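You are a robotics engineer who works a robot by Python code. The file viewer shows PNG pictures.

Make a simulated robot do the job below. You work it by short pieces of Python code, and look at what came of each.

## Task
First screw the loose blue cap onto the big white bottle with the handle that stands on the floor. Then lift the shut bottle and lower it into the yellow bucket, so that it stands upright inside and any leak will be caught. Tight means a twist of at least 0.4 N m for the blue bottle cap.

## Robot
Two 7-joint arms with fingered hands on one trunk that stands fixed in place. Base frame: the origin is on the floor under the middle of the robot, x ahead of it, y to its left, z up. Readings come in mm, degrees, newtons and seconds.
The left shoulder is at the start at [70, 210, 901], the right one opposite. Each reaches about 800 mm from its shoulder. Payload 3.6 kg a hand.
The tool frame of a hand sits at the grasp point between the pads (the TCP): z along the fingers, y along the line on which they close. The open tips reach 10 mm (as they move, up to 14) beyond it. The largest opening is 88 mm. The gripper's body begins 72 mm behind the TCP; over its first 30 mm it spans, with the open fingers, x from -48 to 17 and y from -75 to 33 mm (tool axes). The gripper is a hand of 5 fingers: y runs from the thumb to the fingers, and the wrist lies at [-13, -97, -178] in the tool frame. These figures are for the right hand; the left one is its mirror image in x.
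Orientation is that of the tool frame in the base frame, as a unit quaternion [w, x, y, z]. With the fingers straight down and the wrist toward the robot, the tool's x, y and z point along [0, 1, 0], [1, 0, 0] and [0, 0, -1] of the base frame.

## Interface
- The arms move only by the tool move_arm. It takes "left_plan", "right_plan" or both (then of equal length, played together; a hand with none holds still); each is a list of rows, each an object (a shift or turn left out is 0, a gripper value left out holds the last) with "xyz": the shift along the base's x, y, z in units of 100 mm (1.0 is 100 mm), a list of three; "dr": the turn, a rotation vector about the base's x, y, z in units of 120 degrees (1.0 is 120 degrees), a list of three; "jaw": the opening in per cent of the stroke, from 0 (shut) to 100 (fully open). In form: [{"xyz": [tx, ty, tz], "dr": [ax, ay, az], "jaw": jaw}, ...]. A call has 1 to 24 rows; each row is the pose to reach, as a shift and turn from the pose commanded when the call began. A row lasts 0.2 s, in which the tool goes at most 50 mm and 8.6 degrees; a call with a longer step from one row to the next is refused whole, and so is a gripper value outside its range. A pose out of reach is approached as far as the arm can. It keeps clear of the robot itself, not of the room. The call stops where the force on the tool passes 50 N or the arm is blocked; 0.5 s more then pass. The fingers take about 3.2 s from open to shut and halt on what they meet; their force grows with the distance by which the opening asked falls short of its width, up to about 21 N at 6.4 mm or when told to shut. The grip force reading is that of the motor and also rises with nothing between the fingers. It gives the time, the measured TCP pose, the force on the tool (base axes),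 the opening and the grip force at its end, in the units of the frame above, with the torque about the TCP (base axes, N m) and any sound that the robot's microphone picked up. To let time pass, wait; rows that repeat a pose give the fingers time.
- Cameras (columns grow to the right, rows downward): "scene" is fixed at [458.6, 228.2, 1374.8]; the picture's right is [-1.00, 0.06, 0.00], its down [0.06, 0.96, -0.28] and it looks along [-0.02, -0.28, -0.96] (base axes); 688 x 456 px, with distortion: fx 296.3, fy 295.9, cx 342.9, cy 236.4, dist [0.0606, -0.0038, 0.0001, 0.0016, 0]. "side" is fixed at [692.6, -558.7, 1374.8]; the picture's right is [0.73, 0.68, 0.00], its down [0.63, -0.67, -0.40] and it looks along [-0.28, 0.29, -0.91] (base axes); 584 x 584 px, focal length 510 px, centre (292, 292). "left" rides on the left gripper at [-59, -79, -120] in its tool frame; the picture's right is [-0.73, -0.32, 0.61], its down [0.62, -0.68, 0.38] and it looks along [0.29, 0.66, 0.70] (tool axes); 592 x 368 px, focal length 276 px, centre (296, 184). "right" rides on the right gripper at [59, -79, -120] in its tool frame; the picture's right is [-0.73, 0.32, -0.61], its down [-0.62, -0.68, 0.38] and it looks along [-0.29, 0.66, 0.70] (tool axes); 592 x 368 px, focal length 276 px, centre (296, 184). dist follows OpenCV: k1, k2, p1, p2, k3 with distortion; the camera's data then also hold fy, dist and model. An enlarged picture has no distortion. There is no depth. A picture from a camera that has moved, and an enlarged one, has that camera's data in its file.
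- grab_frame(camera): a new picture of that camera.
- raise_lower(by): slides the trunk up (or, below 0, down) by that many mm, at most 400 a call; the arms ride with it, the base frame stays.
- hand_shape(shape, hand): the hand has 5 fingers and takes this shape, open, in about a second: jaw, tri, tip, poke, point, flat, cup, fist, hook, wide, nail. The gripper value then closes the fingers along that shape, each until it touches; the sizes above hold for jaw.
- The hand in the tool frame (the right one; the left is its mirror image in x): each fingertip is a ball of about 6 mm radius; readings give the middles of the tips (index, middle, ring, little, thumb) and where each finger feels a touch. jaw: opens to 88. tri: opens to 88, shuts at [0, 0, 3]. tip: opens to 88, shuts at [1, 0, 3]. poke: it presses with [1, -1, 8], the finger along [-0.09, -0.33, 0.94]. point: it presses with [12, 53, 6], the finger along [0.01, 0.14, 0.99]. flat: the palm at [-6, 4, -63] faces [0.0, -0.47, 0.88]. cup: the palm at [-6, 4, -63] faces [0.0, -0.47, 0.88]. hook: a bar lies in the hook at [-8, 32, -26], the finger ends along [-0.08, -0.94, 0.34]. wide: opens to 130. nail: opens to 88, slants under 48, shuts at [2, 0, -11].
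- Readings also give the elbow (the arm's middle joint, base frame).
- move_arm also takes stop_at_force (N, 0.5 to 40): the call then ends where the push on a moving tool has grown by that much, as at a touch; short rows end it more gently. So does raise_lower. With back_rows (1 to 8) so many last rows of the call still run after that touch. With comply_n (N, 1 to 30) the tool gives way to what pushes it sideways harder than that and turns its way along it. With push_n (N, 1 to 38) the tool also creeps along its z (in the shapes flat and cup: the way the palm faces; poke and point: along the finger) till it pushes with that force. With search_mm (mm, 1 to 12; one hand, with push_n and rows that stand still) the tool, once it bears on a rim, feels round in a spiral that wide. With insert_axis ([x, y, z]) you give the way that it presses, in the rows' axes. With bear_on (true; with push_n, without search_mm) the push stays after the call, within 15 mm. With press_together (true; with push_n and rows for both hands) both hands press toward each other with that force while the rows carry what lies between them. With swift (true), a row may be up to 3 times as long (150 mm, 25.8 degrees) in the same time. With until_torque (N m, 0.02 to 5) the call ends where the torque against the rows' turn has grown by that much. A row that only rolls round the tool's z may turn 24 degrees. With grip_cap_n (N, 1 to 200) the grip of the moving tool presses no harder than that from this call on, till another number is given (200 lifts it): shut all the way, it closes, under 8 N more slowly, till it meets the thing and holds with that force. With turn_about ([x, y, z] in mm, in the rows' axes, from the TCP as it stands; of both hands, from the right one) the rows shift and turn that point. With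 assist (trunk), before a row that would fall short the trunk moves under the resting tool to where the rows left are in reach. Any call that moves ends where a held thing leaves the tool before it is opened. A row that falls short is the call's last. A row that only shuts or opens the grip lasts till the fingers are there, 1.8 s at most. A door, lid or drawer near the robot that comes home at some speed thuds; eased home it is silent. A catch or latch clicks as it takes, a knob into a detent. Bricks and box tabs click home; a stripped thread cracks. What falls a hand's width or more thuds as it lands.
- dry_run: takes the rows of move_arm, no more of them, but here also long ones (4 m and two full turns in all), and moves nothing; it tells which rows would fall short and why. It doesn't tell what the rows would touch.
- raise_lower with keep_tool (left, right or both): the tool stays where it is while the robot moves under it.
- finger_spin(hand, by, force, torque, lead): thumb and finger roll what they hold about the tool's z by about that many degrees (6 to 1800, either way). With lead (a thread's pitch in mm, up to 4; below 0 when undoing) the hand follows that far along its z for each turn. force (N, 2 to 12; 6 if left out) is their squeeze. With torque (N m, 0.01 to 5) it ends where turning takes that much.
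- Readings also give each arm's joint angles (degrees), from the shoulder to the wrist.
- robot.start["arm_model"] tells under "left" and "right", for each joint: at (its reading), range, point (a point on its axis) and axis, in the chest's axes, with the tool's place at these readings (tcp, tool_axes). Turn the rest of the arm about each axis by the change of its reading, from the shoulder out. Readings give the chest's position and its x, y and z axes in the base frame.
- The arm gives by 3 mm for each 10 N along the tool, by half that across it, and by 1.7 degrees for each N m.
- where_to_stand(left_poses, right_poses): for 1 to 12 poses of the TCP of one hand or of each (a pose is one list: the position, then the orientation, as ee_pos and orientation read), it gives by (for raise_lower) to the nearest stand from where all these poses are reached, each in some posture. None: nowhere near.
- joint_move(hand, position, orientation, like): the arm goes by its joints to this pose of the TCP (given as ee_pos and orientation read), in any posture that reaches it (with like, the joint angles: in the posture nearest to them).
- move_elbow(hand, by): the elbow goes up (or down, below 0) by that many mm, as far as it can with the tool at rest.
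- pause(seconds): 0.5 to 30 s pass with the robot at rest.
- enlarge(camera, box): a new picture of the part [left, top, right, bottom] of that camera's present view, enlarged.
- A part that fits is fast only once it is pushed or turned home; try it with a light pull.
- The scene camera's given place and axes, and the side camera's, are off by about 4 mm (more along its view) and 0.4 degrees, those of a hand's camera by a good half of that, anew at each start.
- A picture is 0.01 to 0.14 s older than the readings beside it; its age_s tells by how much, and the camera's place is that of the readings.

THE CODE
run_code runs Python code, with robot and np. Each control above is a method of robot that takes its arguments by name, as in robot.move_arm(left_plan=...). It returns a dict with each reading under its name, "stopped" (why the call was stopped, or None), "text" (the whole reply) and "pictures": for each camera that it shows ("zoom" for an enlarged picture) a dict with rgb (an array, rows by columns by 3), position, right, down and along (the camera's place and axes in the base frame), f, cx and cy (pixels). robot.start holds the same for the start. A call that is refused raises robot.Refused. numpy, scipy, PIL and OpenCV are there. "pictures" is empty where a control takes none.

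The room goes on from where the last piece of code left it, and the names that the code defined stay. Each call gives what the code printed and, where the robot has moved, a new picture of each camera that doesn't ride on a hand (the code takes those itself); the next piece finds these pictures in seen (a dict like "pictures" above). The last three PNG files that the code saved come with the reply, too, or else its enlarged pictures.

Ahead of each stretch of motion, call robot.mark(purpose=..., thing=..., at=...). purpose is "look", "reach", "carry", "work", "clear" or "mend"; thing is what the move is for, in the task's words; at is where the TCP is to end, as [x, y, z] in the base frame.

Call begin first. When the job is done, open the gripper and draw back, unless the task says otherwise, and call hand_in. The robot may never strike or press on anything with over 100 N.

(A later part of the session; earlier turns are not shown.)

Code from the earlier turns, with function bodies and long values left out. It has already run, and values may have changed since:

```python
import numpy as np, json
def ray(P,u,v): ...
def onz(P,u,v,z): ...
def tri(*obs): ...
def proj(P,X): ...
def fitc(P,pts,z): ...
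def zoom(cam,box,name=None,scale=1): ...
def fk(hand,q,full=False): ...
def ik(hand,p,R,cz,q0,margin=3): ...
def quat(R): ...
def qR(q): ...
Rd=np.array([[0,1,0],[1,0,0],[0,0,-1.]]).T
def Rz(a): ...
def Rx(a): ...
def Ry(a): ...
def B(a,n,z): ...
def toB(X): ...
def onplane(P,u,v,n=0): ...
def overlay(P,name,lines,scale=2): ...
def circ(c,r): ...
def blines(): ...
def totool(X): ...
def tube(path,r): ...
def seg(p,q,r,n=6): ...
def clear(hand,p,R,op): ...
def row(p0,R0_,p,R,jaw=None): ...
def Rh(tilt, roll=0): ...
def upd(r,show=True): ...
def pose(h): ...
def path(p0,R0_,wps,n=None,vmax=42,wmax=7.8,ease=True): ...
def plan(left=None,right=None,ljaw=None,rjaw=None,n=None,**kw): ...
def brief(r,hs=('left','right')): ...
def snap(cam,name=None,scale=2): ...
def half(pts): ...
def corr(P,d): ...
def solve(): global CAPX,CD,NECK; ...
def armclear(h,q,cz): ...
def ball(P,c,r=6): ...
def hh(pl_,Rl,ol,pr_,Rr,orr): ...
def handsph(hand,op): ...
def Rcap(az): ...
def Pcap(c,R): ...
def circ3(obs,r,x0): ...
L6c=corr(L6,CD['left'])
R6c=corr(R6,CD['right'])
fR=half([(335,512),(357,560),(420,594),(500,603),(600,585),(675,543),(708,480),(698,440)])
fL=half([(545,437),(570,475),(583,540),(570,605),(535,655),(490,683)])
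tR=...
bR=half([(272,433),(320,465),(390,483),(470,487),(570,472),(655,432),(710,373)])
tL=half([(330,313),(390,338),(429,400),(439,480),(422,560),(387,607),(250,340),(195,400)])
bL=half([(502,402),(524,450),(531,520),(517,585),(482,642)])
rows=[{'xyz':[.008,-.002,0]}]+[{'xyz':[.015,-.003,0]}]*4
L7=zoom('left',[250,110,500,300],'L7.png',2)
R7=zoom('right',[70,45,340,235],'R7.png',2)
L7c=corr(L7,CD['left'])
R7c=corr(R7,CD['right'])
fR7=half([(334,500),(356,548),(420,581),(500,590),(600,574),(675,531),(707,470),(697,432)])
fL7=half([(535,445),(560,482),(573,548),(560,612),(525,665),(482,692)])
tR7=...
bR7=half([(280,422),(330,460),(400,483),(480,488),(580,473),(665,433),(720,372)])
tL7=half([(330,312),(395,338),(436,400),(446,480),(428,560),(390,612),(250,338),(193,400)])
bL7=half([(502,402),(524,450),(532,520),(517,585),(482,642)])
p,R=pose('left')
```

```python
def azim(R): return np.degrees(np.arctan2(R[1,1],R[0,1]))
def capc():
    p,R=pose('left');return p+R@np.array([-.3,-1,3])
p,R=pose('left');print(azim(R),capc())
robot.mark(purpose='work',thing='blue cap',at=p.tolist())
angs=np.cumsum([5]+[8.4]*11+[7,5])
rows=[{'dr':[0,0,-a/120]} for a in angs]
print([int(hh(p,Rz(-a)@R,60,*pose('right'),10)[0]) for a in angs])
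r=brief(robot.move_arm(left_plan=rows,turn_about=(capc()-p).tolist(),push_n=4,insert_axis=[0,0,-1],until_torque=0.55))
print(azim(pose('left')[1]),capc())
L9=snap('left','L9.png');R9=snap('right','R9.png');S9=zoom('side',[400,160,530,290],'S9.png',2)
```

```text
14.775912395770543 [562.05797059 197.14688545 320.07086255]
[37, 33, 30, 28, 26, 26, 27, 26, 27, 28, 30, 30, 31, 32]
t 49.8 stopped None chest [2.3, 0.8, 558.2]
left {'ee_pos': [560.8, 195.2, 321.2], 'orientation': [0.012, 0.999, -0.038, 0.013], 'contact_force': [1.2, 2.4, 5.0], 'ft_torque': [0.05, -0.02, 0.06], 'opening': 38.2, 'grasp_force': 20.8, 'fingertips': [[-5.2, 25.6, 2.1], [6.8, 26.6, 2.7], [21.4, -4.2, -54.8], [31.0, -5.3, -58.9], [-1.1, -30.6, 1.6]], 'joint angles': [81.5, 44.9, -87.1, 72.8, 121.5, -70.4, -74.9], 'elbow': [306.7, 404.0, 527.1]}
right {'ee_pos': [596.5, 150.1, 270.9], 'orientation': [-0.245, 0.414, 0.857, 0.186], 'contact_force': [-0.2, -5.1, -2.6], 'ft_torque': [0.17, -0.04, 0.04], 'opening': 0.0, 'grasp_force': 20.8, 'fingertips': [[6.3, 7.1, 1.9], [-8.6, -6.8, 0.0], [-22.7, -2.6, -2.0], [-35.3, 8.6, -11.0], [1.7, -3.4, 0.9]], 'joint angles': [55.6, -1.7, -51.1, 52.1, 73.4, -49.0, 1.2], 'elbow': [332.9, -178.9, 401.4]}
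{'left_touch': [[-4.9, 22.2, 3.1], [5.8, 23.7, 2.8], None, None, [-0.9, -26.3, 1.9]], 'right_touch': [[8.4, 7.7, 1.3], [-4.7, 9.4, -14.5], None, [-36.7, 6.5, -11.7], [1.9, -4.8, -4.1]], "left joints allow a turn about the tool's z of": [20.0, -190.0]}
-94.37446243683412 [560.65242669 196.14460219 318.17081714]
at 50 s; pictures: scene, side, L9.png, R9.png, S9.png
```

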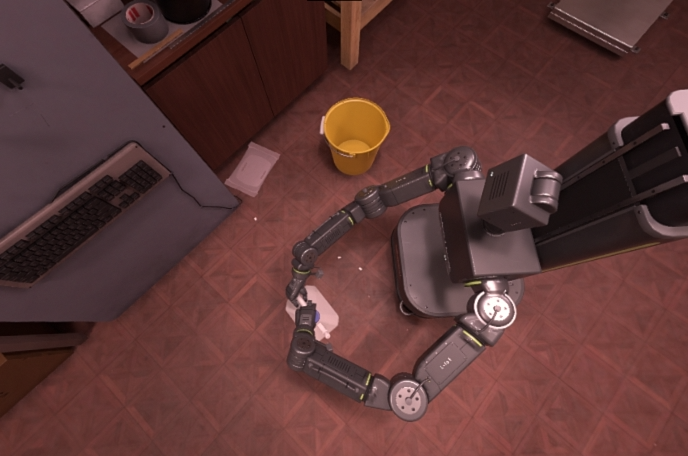

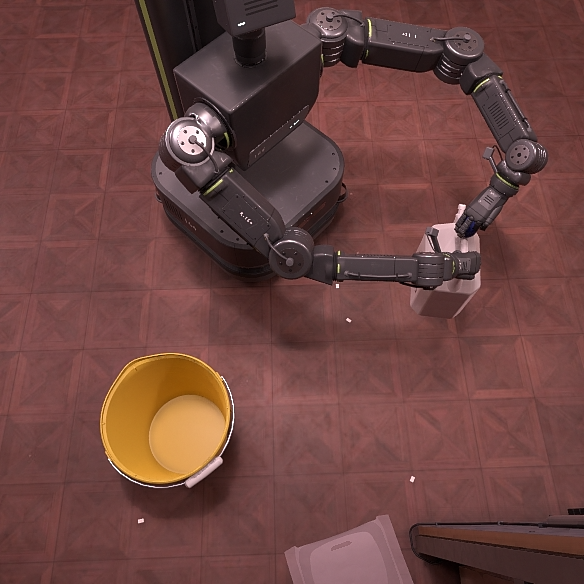

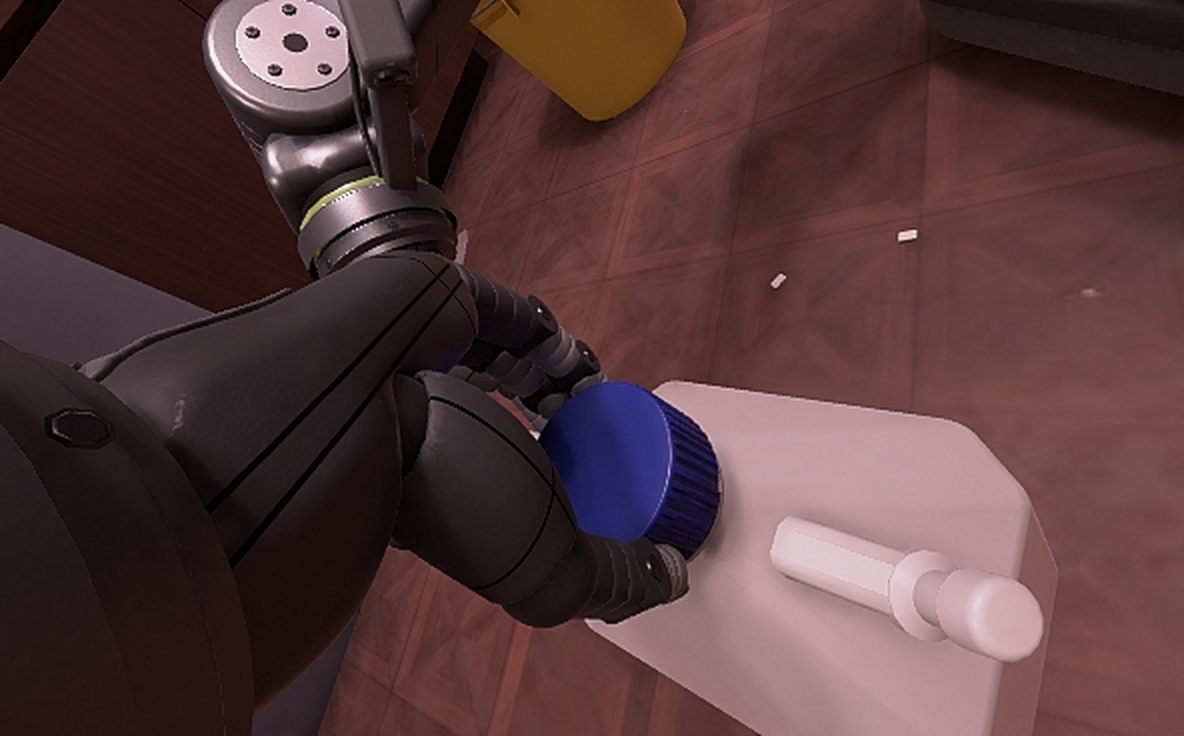

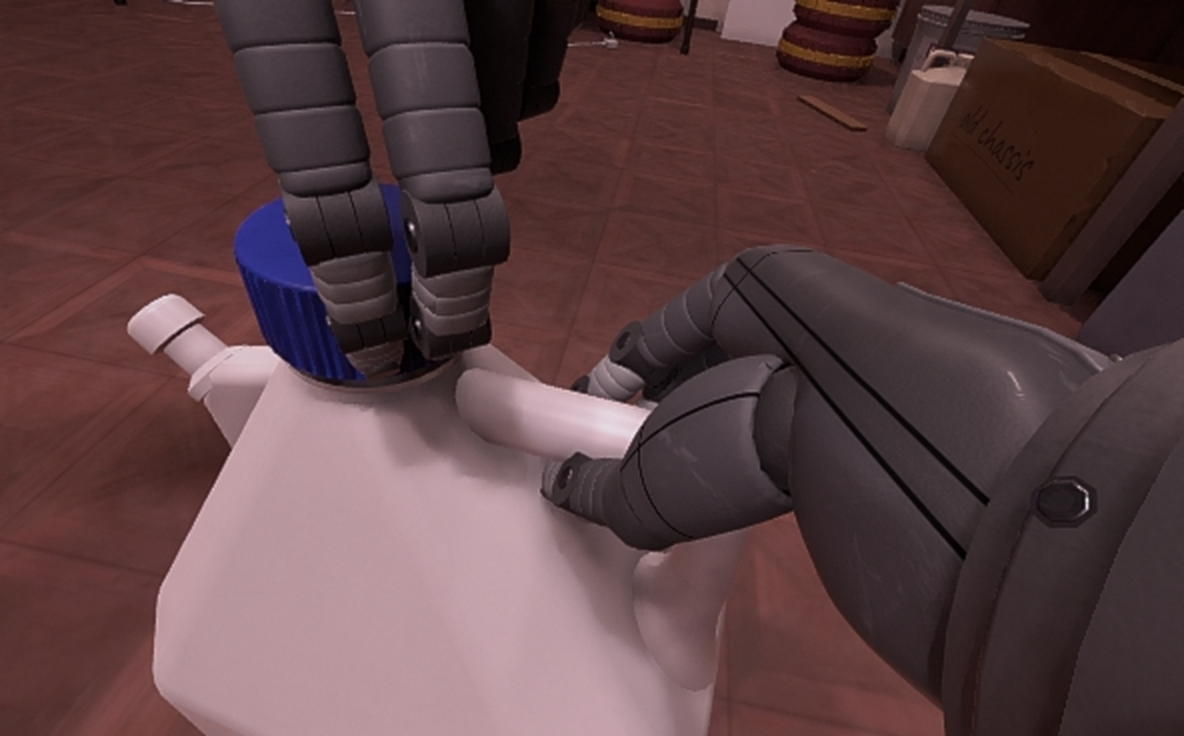

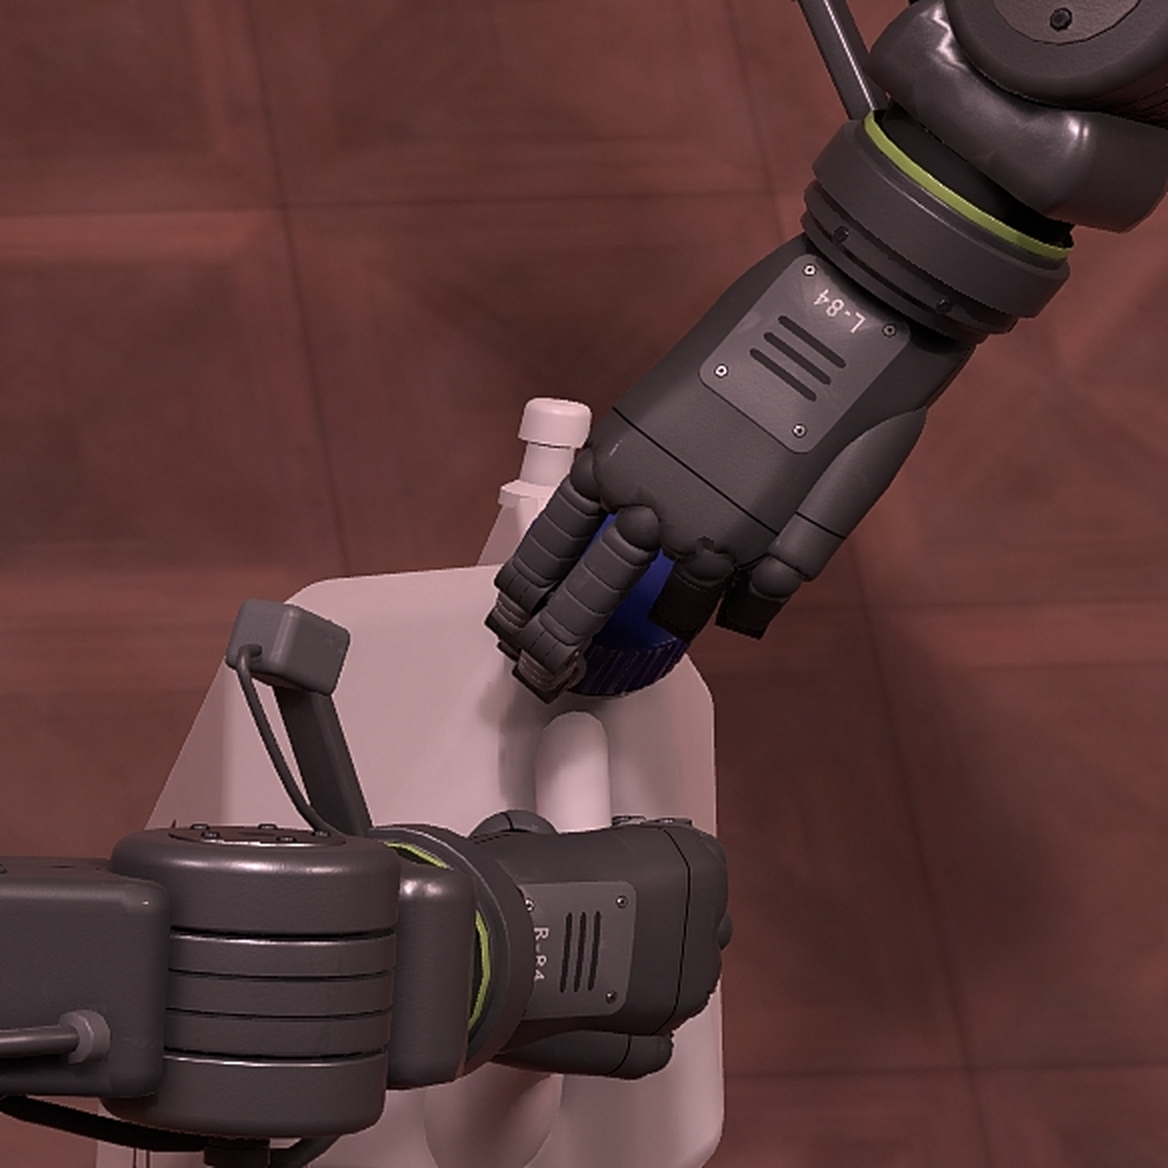

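```python
def windback(az,d=(0,0,0),step=18):
    p,R=pose('left');a0=azim(R);R1_=Rz(a0+7)@Rd
    tgt=capc()+np.array(d)+[0,0,3]
    rows=[{'jaw':72},row(p,R,tgt,R1_)]
    n=int(np.ceil((az-a0-7-6)/step))
    for a in list(np.linspace(a0+7,az-6,n+1)[1:])+[az]: rows.append(row(p,R,tgt,Rz(a)@Rd))
    return rows
robot.mark(purpose='reach',thing='blue cap',at=(capc()+[.7,1.3,3.5]).tolist())
try: r=robot.move_arm(left_plan=windback(16,(.7,1.3,.5)))
except robot.Refused as e:
    print('refused',e); r=robot.move_arm(left_plan=windback(16,(.7,1.3,.5),8.4))
brief(r);print(azim(pose('left')[1]),capc())
L10=zoom('left',[250,110,500,300],'L10.png',2);R10=zoom('right',[70,45,340,235],'R10.png',2)
```

```text
t 53.0 stopped None chest [2.4, 0.8, 558.1]
left {'ee_pos': [561.1, 198.2, 319.6], 'orientation': [0.002, 0.603, 0.798, 0.001], 'contact_force': [0.0, 0.4, 0.4], 'ft_torque': [0.02, -0.02, -0.01], 'opening': 62.6, 'grasp_force': 0.1, 'fingertips': [[-7.5, 37.4, 4.0], [7.3, 38.1, 3.4], [20.9, -5.9, -46.7], [30.4, -6.8, -52.5], [-0.3, -38.1, 2.8]], 'joint angles': [91.8, 47.5, -103.3, 108.3, 49.1, -72.6, 86.8], 'elbow': [296.6, 415.6, 561.5]}
right {'ee_pos': [596.3, 150.6, 271.1], 'orientation': [-0.246, 0.413, 0.857, 0.185], 'contact_force': [0.1, -3.3, -0.6], 'ft_torque': [0.15, -0.03, 0.07], 'opening': 0.0, 'grasp_force': 21.0, 'fingertips': [[6.3, 7.1, 1.9], [-8.6, -6.8, 0.0], [-22.7, -2.6, -2.0], [-35.3, 8.6, -11.0], [1.7, -3.4, 0.9]], 'joint angles': [55.6, -1.7, -51.2, 52.2, 73.4, -49.0, 1.2], 'elbow': [332.5, -178.0, 404.3]}
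{'right_touch': [[8.1, 8.0, 1.6], [-4.9, 9.0, -14.9], None, [-36.0, 7.3, -11.5], [0.6, -4.8, -3.1]], "left joints allow a turn about the tool's z of": [130.0, -80.0]}
15.847987212731857 [560.23312995 197.63587221 316.59661921]
at 53 s; pictures: scene, side, L10.png, R10.png
```

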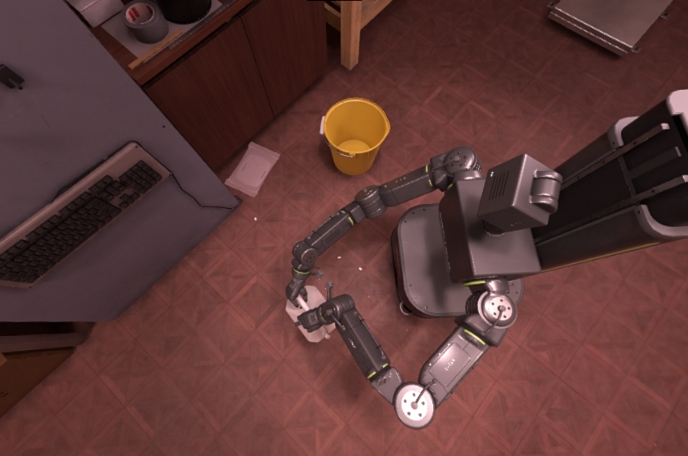

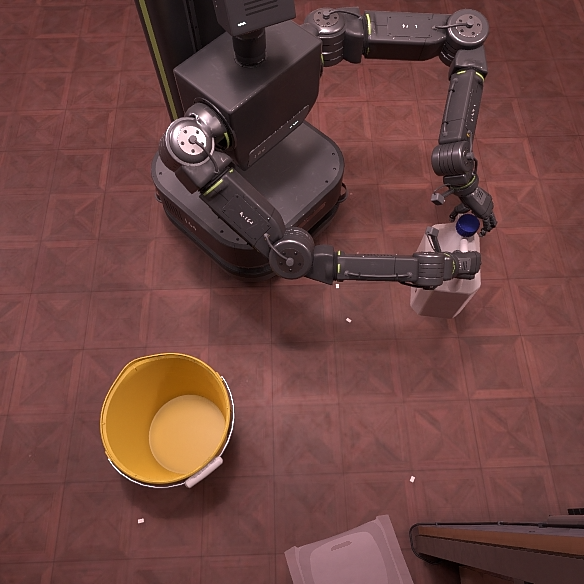

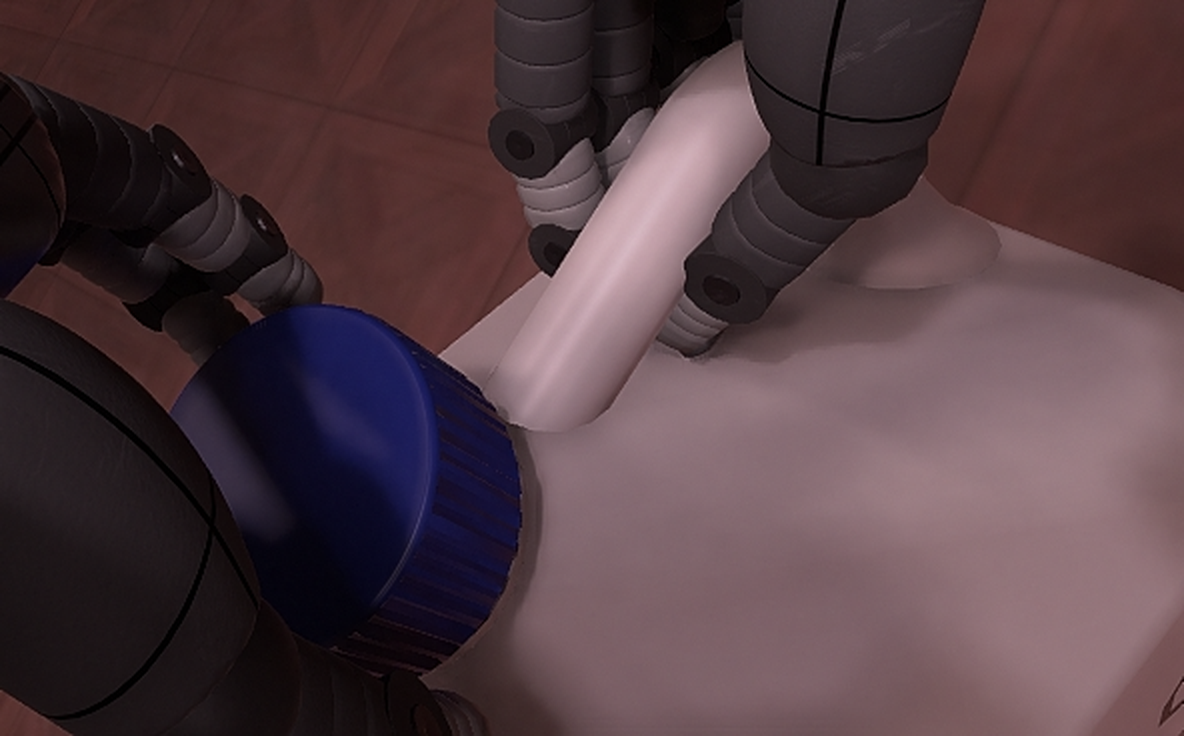

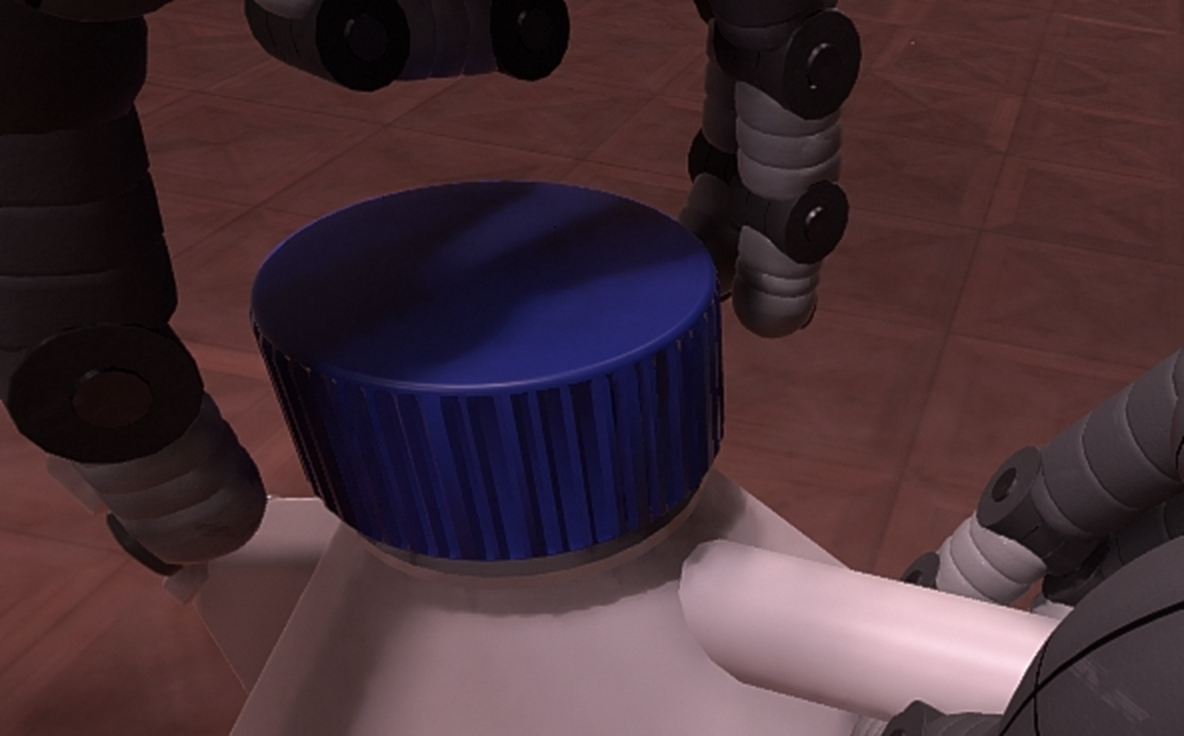

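```python
def stroke(angs,tq=0.55):
    p,R=pose('left')
    robot.mark(purpose='work',thing='blue cap',at=p.tolist())
    r=brief(robot.move_arm(left_plan=[{'jaw':0}]),['left'])
    p,R=pose('left');a0=azim(R)
    r=brief(robot.move_arm(left_plan=[{'dr':[0,0,-a/120]} for a in angs],turn_about=(capc()-p).tolist(),push_n=3,until_torque=tq))
    print('turned',a0-azim(pose('left')[1]),capc());return r
r=stroke(angs)
L9=snap('left','L9.png');R9=snap('right','R9.png')
```

```text
t 54.8 stopped None chest [2.4, 0.8, 558.1]
left {'ee_pos': [561.3, 198.2, 319.4], 'orientation': [-0.001, 0.603, 0.798, 0.001], 'contact_force': [-0.6, -1.2, -0.1], 'ft_torque': [0.01, 0.03, 0.01], 'opening': 39.7, 'grasp_force': 21.1, 'fingertips': [[-6.9, 26.9, 3.4], [7.2, 27.3, 3.4], [20.5, -6.2, -50.6], [30.0, -7.2, -56.2], [-1.6, -29.0, 2.9]], 'joint angles': [91.8, 47.4, -103.3, 108.1, 49.3, -72.7, 86.6], 'elbow': [300.7, 416.3, 559.0]}
{'left_mean force': [-0.2, -0.21, 0.21], 'left_touch': [[-5.4, 23.9, 3.5], [6.7, 23.8, 3.1], None, None, [0.0, -24.9, 2.6]], 'right_mean force': [-0.4, -2.54, -0.95], 'right_touch': [[8.0, 7.9, 1.6], [-5.0, 9.0, -14.6], None, [-35.9, 7.1, -11.7], [0.8, -5.4, -3.6]], "left joints allow a turn about the tool's z of": [130.0, -80.0]}
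t 58.1 stopped None chest [2.4, 0.9, 558.1]
left {'ee_pos': [561.1, 197.2, 317.0], 'orientation': [0.001, 1.0, -0.029, 0.003], 'contact_force': [-1.7, 3.3, 3.1], 'ft_torque': [0.07, -0.01, 0.06], 'opening': 38.1, 'grasp_force': 21.3, 'fingertips': [[-7.2, 26.2, 3.6], [7.2, 27.3, 3.4], [20.9, -3.6, -54.8], [31.0, -4.8, -59.0], [-0.6, -29.9, 2.9]], 'joint angles': [81.6, 44.3, -87.4, 72.6, 120.2, -70.8, -72.8], 'elbow': [308.2, 404.8, 525.4]}
right {'ee_pos': [596.7, 150.1, 270.9], 'orientation': [-0.245, 0.414, 0.856, 0.186], 'contact_force': [0.5, -4.5, -1.4], 'ft_torque': [0.21, -0.06, -0.01], 'opening': 0.0, 'grasp_force': 20.8, 'fingertips': [[6.3, 7.1, 1.9], [-8.6, -6.8, 0.0], [-22.7, -2.6, -2.0], [-35.3, 8.6, -11.0], [1.7, -3.4, 0.9]], 'joint angles': [55.5, -1.6, -51.1, 52.3, 73.4, -49.0, 1.3], 'elbow': [333.0, -179.3, 400.0]}
{'left_touch': [[-6.6, 22.8, 3.2], [7.4, 23.3, 2.8], None, None, [1.2, -26.1, 3.0]], 'right_touch': [[8.1, 8.7, 2.8], [-4.6, 8.9, -15.6], None, [-36.4, 6.9, -11.9], [0.5, -4.0, -4.7]], "left joints allow a turn about the tool's z of": [20.0, -190.0]}
turned 109.17026854206095 [560.87627709 198.20918438 313.99641965]
at 58 s; pictures: scene, side, L9.png, R9.png
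```

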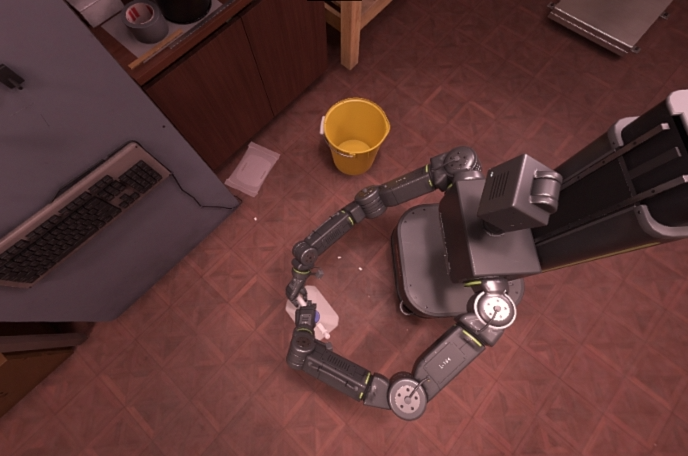

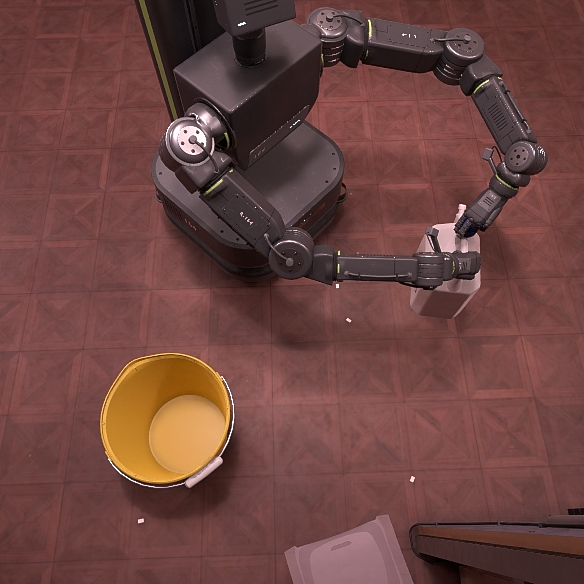

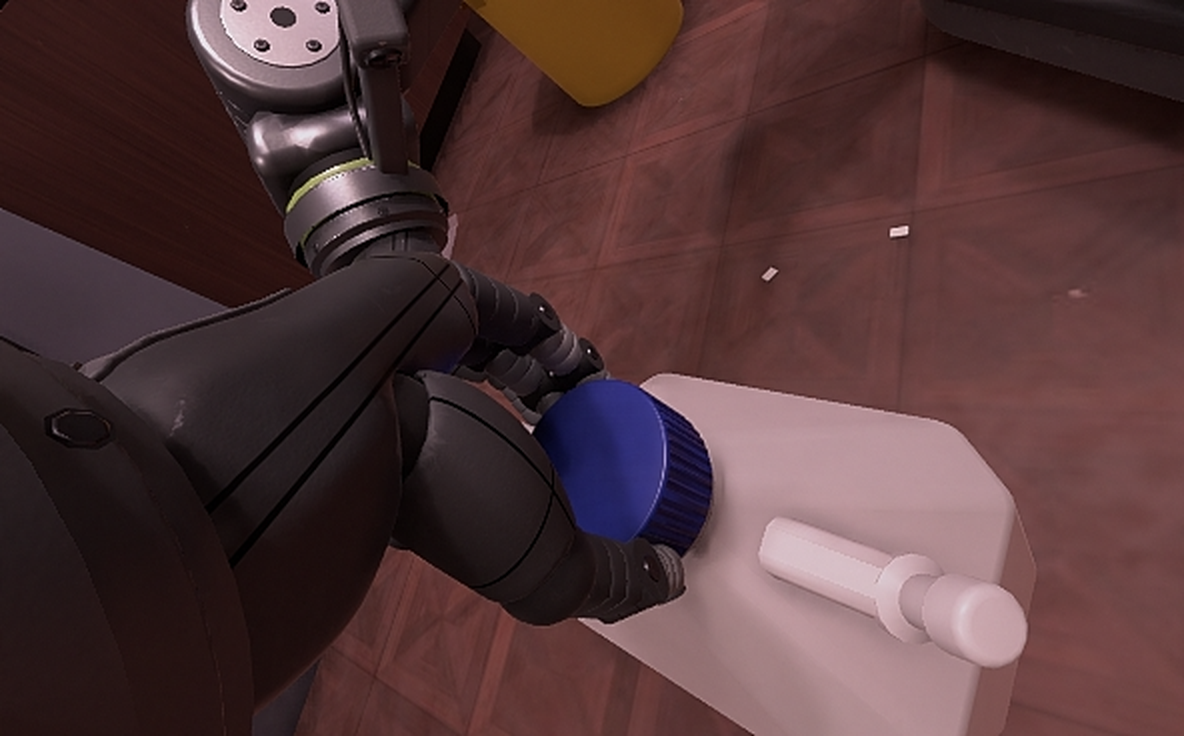

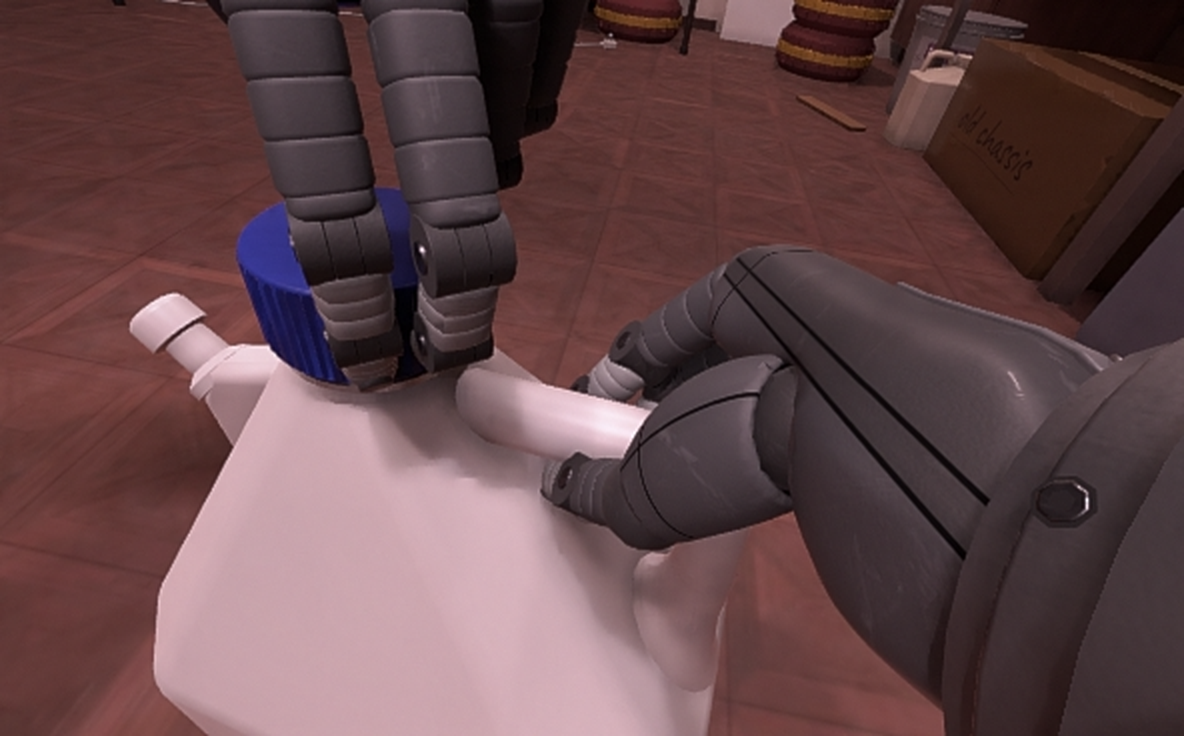

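```python
robot.mark(purpose='reach',thing='blue cap',at=(capc()+[0,.3,6]).tolist())
brief(robot.move_arm(left_plan=windback(16,(0,.3,3))),['left'])
angs3=np.cumsum([5]+[7]*5+[4.5]*15)
r=stroke(angs3)
L9=snap('left','L9.png');R9=snap('right','R9.png')
```

```text
t 61.2 stopped None chest [2.4, 0.8, 558.4]
left {'ee_pos': [560.3, 196.4, 319.4], 'orientation': [0.004, 0.602, 0.798, -0.004], 'contact_force': [-0.6, -1.3, 0.6], 'ft_torque': [0.02, -0.02, -0.02], 'opening': 62.8, 'grasp_force': 0.0, 'fingertips': [[-8.0, 38.2, 2.3], [7.6, 38.3, 3.2], [20.9, -5.9, -45.8], [30.4, -6.5, -52.5], [-0.3, -37.8, 2.2]], 'joint angles': [90.8, 47.8, -102.1, 108.3, 48.9, -72.7, 86.5], 'elbow': [295.0, 417.3, 557.9]}
{'right_touch': [[9.0, 7.9, 0.6], [-4.8, 9.6, -15.6], None, [-35.8, 7.1, -11.3], [1.0, -5.0, -5.5]], "left joints allow a turn about the tool's z of": [130.0, -80.0]}
t 62.8 stopped None chest [2.4, 0.8, 558.3]
left {'ee_pos': [560.1, 196.3, 319.2], 'orientation': [0.001, 0.603, 0.797, -0.002], 'contact_force': [-0.5, -1.3, -0.1], 'ft_torque': [0.01, -0.01, -0.03], 'opening': 39.8, 'grasp_force': 21.0, 'fingertips': [[-6.2, 27.5, 3.2], [7.0, 27.9, 3.6], [21.1, -6.4, -49.7], [30.5, -6.9, -55.3], [0.3, -26.7, 3.3]], 'joint angles': [90.8, 47.7, -102.1, 108.2, 49.0, -72.8, 86.3], 'elbow': [299.1, 420.5, 555.3]}
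{'left_mean force': [0.23, -0.11, 0.03], 'left_touch': [[-6.0, 25.2, 3.6], [7.7, 24.7, 2.3], None, None, [0.4, -24.1, 2.3]], 'right_mean force': [0.19, -2.03, -0.85], 'right_touch': [[7.6, 8.2, 0.8], [-4.4, 8.4, -15.0], None, [-36.7, 6.4, -12.1], [0.4, -5.0, -5.1]], "left joints allow a turn about the tool's z of": [130.0, -80.0]}
t 67.5 stopped None chest [2.5, 0.9, 558.4]
left {'ee_pos': [562.0, 196.5, 318.2], 'orientation': [-0.001, 1.0, -0.012, 0.0], 'contact_force': [1.7, 4.1, 2.8], 'ft_torque': [0.07, -0.02, 0.03], 'opening': 38.3, 'grasp_force': 21.2, 'fingertips': [[-7.1, 25.9, 2.8], [6.9, 27.3, 2.6], [21.0, -4.5, -55.3], [31.2, -5.1, -58.5], [0.5, -29.6, 2.9]], 'joint angles': [80.8, 44.8, -86.3, 73.4, 119.0, -70.2, -70.4], 'elbow': [304.6, 404.0, 523.7]}
right {'ee_pos': [596.8, 150.1, 270.9], 'orientation': [-0.245, 0.414, 0.856, 0.186], 'contact_force': [0.8, -3.7, -1.5], 'ft_torque': [0.23, -0.07, 0.0], 'opening': 0.0, 'grasp_force': 21.2, 'fingertips': [[5.8, 7.2, 2.0], [-8.6, -6.8, 0.0], [-22.7, -2.6, -2.0], [-35.3, 8.6, -11.0], [1.7, -3.4, 0.9]], 'joint angles': [55.5, -1.6, -51.1, 52.2, 73.4, -49.0, 1.2], 'elbow': [330.5, -178.9, 402.0]}
{'left_touch': [[-5.4, 23.2, 3.3], [6.7, 23.6, 2.3], None, None, [-0.9, -25.5, 2.1]], 'right_touch': [[8.9, 8.2, 1.9], [-4.0, 9.3, -15.7], None, [-35.8, 6.9, -12.6], [1.2, -4.3, -4.7]], "left joints allow a turn about the tool's z of": [20.0, -180.0]}
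turned 107.15344013618108 [561.7241549  197.51290813 315.20201291]
at 68 s; pictures: scene, side, L9.png, R9.png
```

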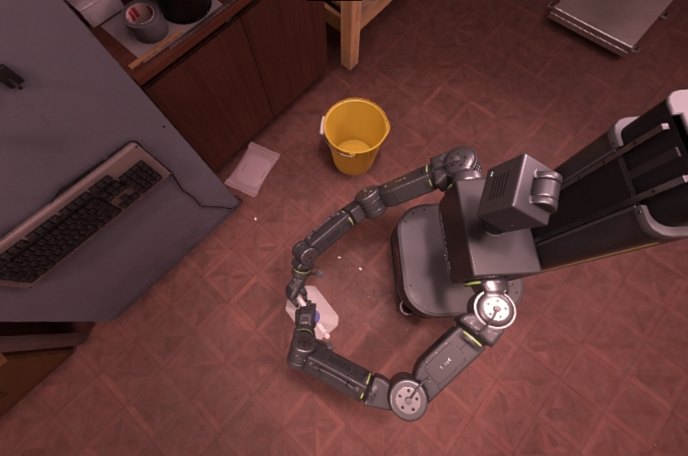

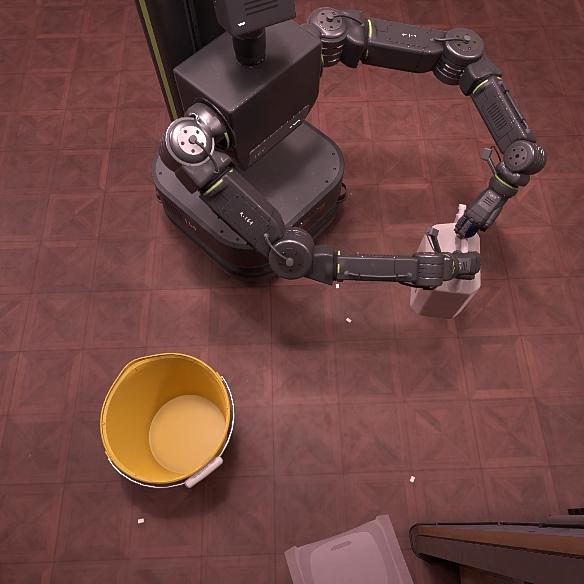

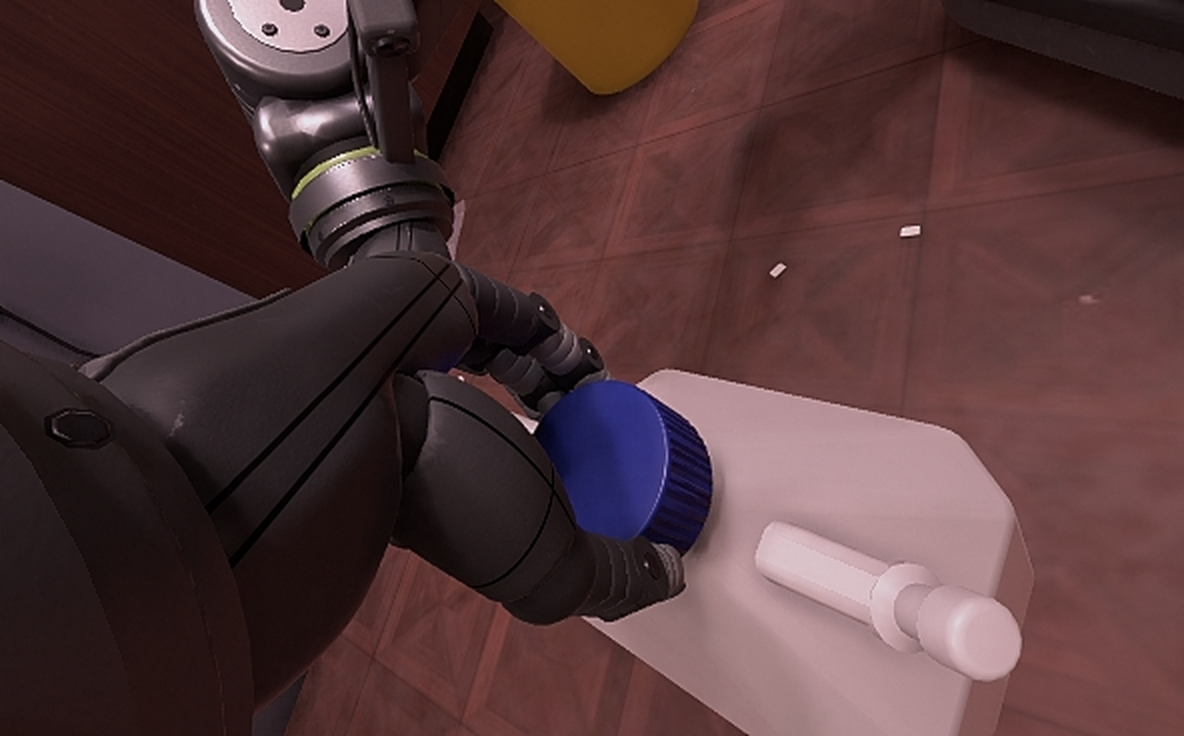

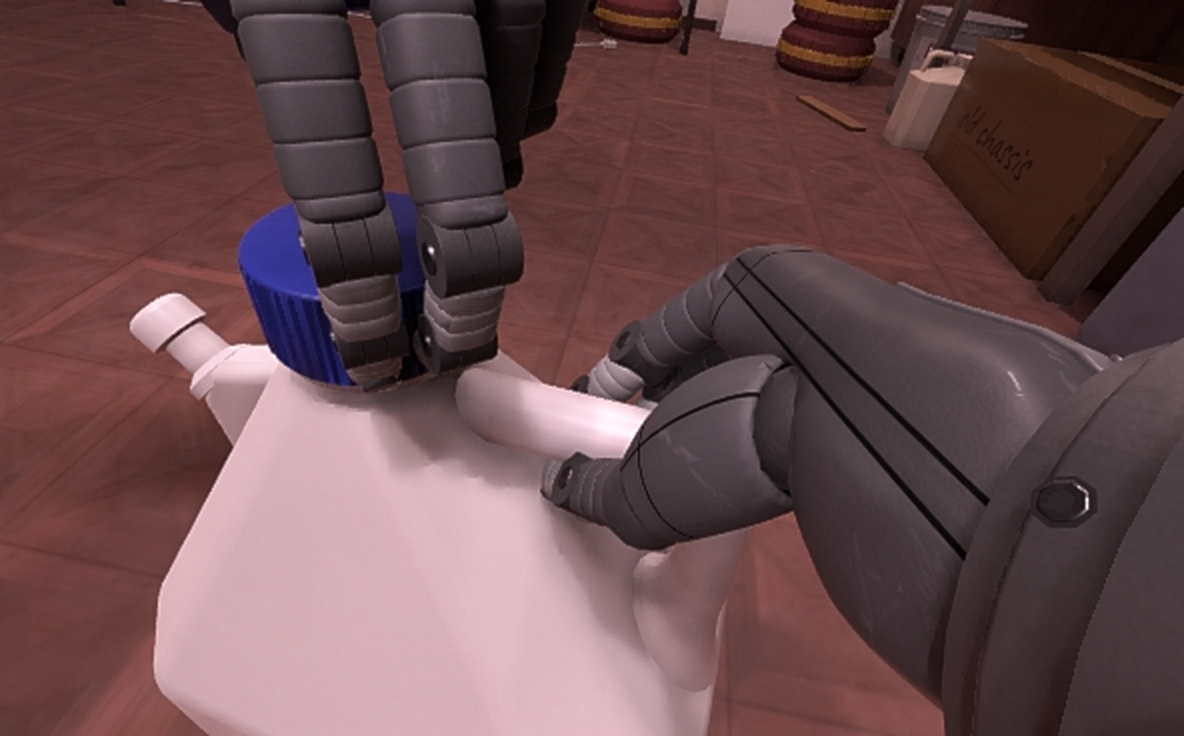

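```python
robot.mark(purpose='reach',thing='blue cap',at=(capc()+[0,1.5,5]).tolist())
brief(robot.move_arm(left_plan=windback(16,(0,1.5,2))),['left'])
R11=zoom('right',[70,45,340,235],'R11.png',2)
angs4=np.cumsum([4.5]*24)
r=stroke(angs4)
L9=snap('left','L9.png');R9=snap('right','R9.png')
```

```text
t 70.7 stopped None chest [2.4, 0.6, 557.0]
left {'ee_pos': [559.5, 198.2, 318.3], 'orientation': [0.002, 0.605, 0.796, 0.0], 'contact_force': [0.3, 0.6, 0.2], 'ft_torque': [0.01, 0.01, 0.0], 'opening': 62.4, 'grasp_force': 0.0, 'fingertips': [[-8.5, 37.2, 2.8], [7.3, 38.3, 3.2], [20.6, -6.9, -46.9], [30.6, -6.6, -52.6], [-0.7, -37.6, 2.2]], 'joint angles': [89.7, 48.3, -100.1, 108.8, 48.6, -73.9, 85.3], 'elbow': [297.3, 419.8, 549.1]}
{'right_touch': [[9.5, 8.2, 0.7], [-4.7, 8.7, -15.1], None, [-36.1, 6.3, -11.9], [1.2, -5.8, -4.8]], "left joints allow a turn about the tool's z of": [130.0, -80.0]}
t 72.3 stopped None chest [2.4, 0.6, 557.0]
left {'ee_pos': [560.1, 198.5, 319.1], 'orientation': [0.003, 0.604, 0.797, -0.001], 'contact_force': [2.0, 0.5, 0.6], 'ft_torque': [-0.04, 0.03, 0.03], 'opening': 40.2, 'grasp_force': 21.1, 'fingertips': [[-8.0, 28.5, 3.1], [7.8, 29.0, 3.5], [20.9, -6.1, -51.4], [29.7, -7.2, -55.8], [0.1, -27.3, 2.1]], 'joint angles': [89.6, 48.4, -100.0, 108.7, 48.8, -73.9, 85.1], 'elbow': [293.4, 419.7, 551.4]}
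{'left_mean force': [0.73, 0.22, -0.13], 'left_touch': [[-7.5, 26.4, 3.2], [6.5, 26.2, 2.1], None, None, [-0.2, -23.0, 1.9]], 'right_mean force': [-0.17, -2.35, -1.02], 'right_touch': [[9.1, 8.0, 1.0], [-4.7, 8.6, -14.6], None, [-35.9, 6.9, -12.2], [0.9, -4.6, -4.8]], "left joints allow a turn about the tool's z of": [130.0, -80.0]}
t 77.7 stopped None chest [2.5, 0.7, 557.0]
left {'ee_pos': [562.4, 197.0, 316.7], 'orientation': [0.001, 1.0, -0.018, 0.001], 'contact_force': [4.9, 3.6, 0.7], 'ft_torque': [0.12, -0.04, 0.19], 'opening': 39.0, 'grasp_force': 20.4, 'fingertips': [[-6.3, 28.1, 2.4], [8.4, 27.4, 3.6], [20.9, -4.3, -54.8], [30.9, -5.1, -59.8], [-3.9, -27.9, 3.2]], 'joint angles': [80.3, 44.7, -84.6, 73.2, 118.4, -71.5, -70.8], 'elbow': [305.1, 403.1, 517.5]}
right {'ee_pos': [595.8, 150.2, 270.6], 'orientation': [-0.246, 0.412, 0.857, 0.186], 'contact_force': [-2.6, -4.1, -0.5], 'ft_torque': [0.14, -0.03, 0.09], 'opening': 0.0, 'grasp_force': 20.9, 'fingertips': [[6.2, 7.1, 1.3], [-8.6, -6.8, 0.0], [-22.7, -2.6, -2.0], [-35.3, 8.6, -11.0], [1.7, -3.4, 0.9]], 'joint angles': [55.7, -1.4, -51.2, 52.9, 73.3, -49.4, 1.8], 'elbow': [331.4, -178.0, 398.7]}
{'left_touch': [[-5.3, 24.6, 3.5], [7.7, 23.9, 3.5], None, None, [-2.6, -25.3, 2.8]], 'right_touch': [[7.8, 8.2, -0.7], [-5.3, 9.0, -15.5], None, [-36.2, 6.9, -11.8], [1.5, -5.4, -2.6]], "left joints allow a turn about the tool's z of": [20.0, -190.0]}
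turned 107.75013983732434 [562.14207528 198.00404008 313.69743804]
at 78 s; pictures: scene, side, R11.png, L9.png, R9.png
```

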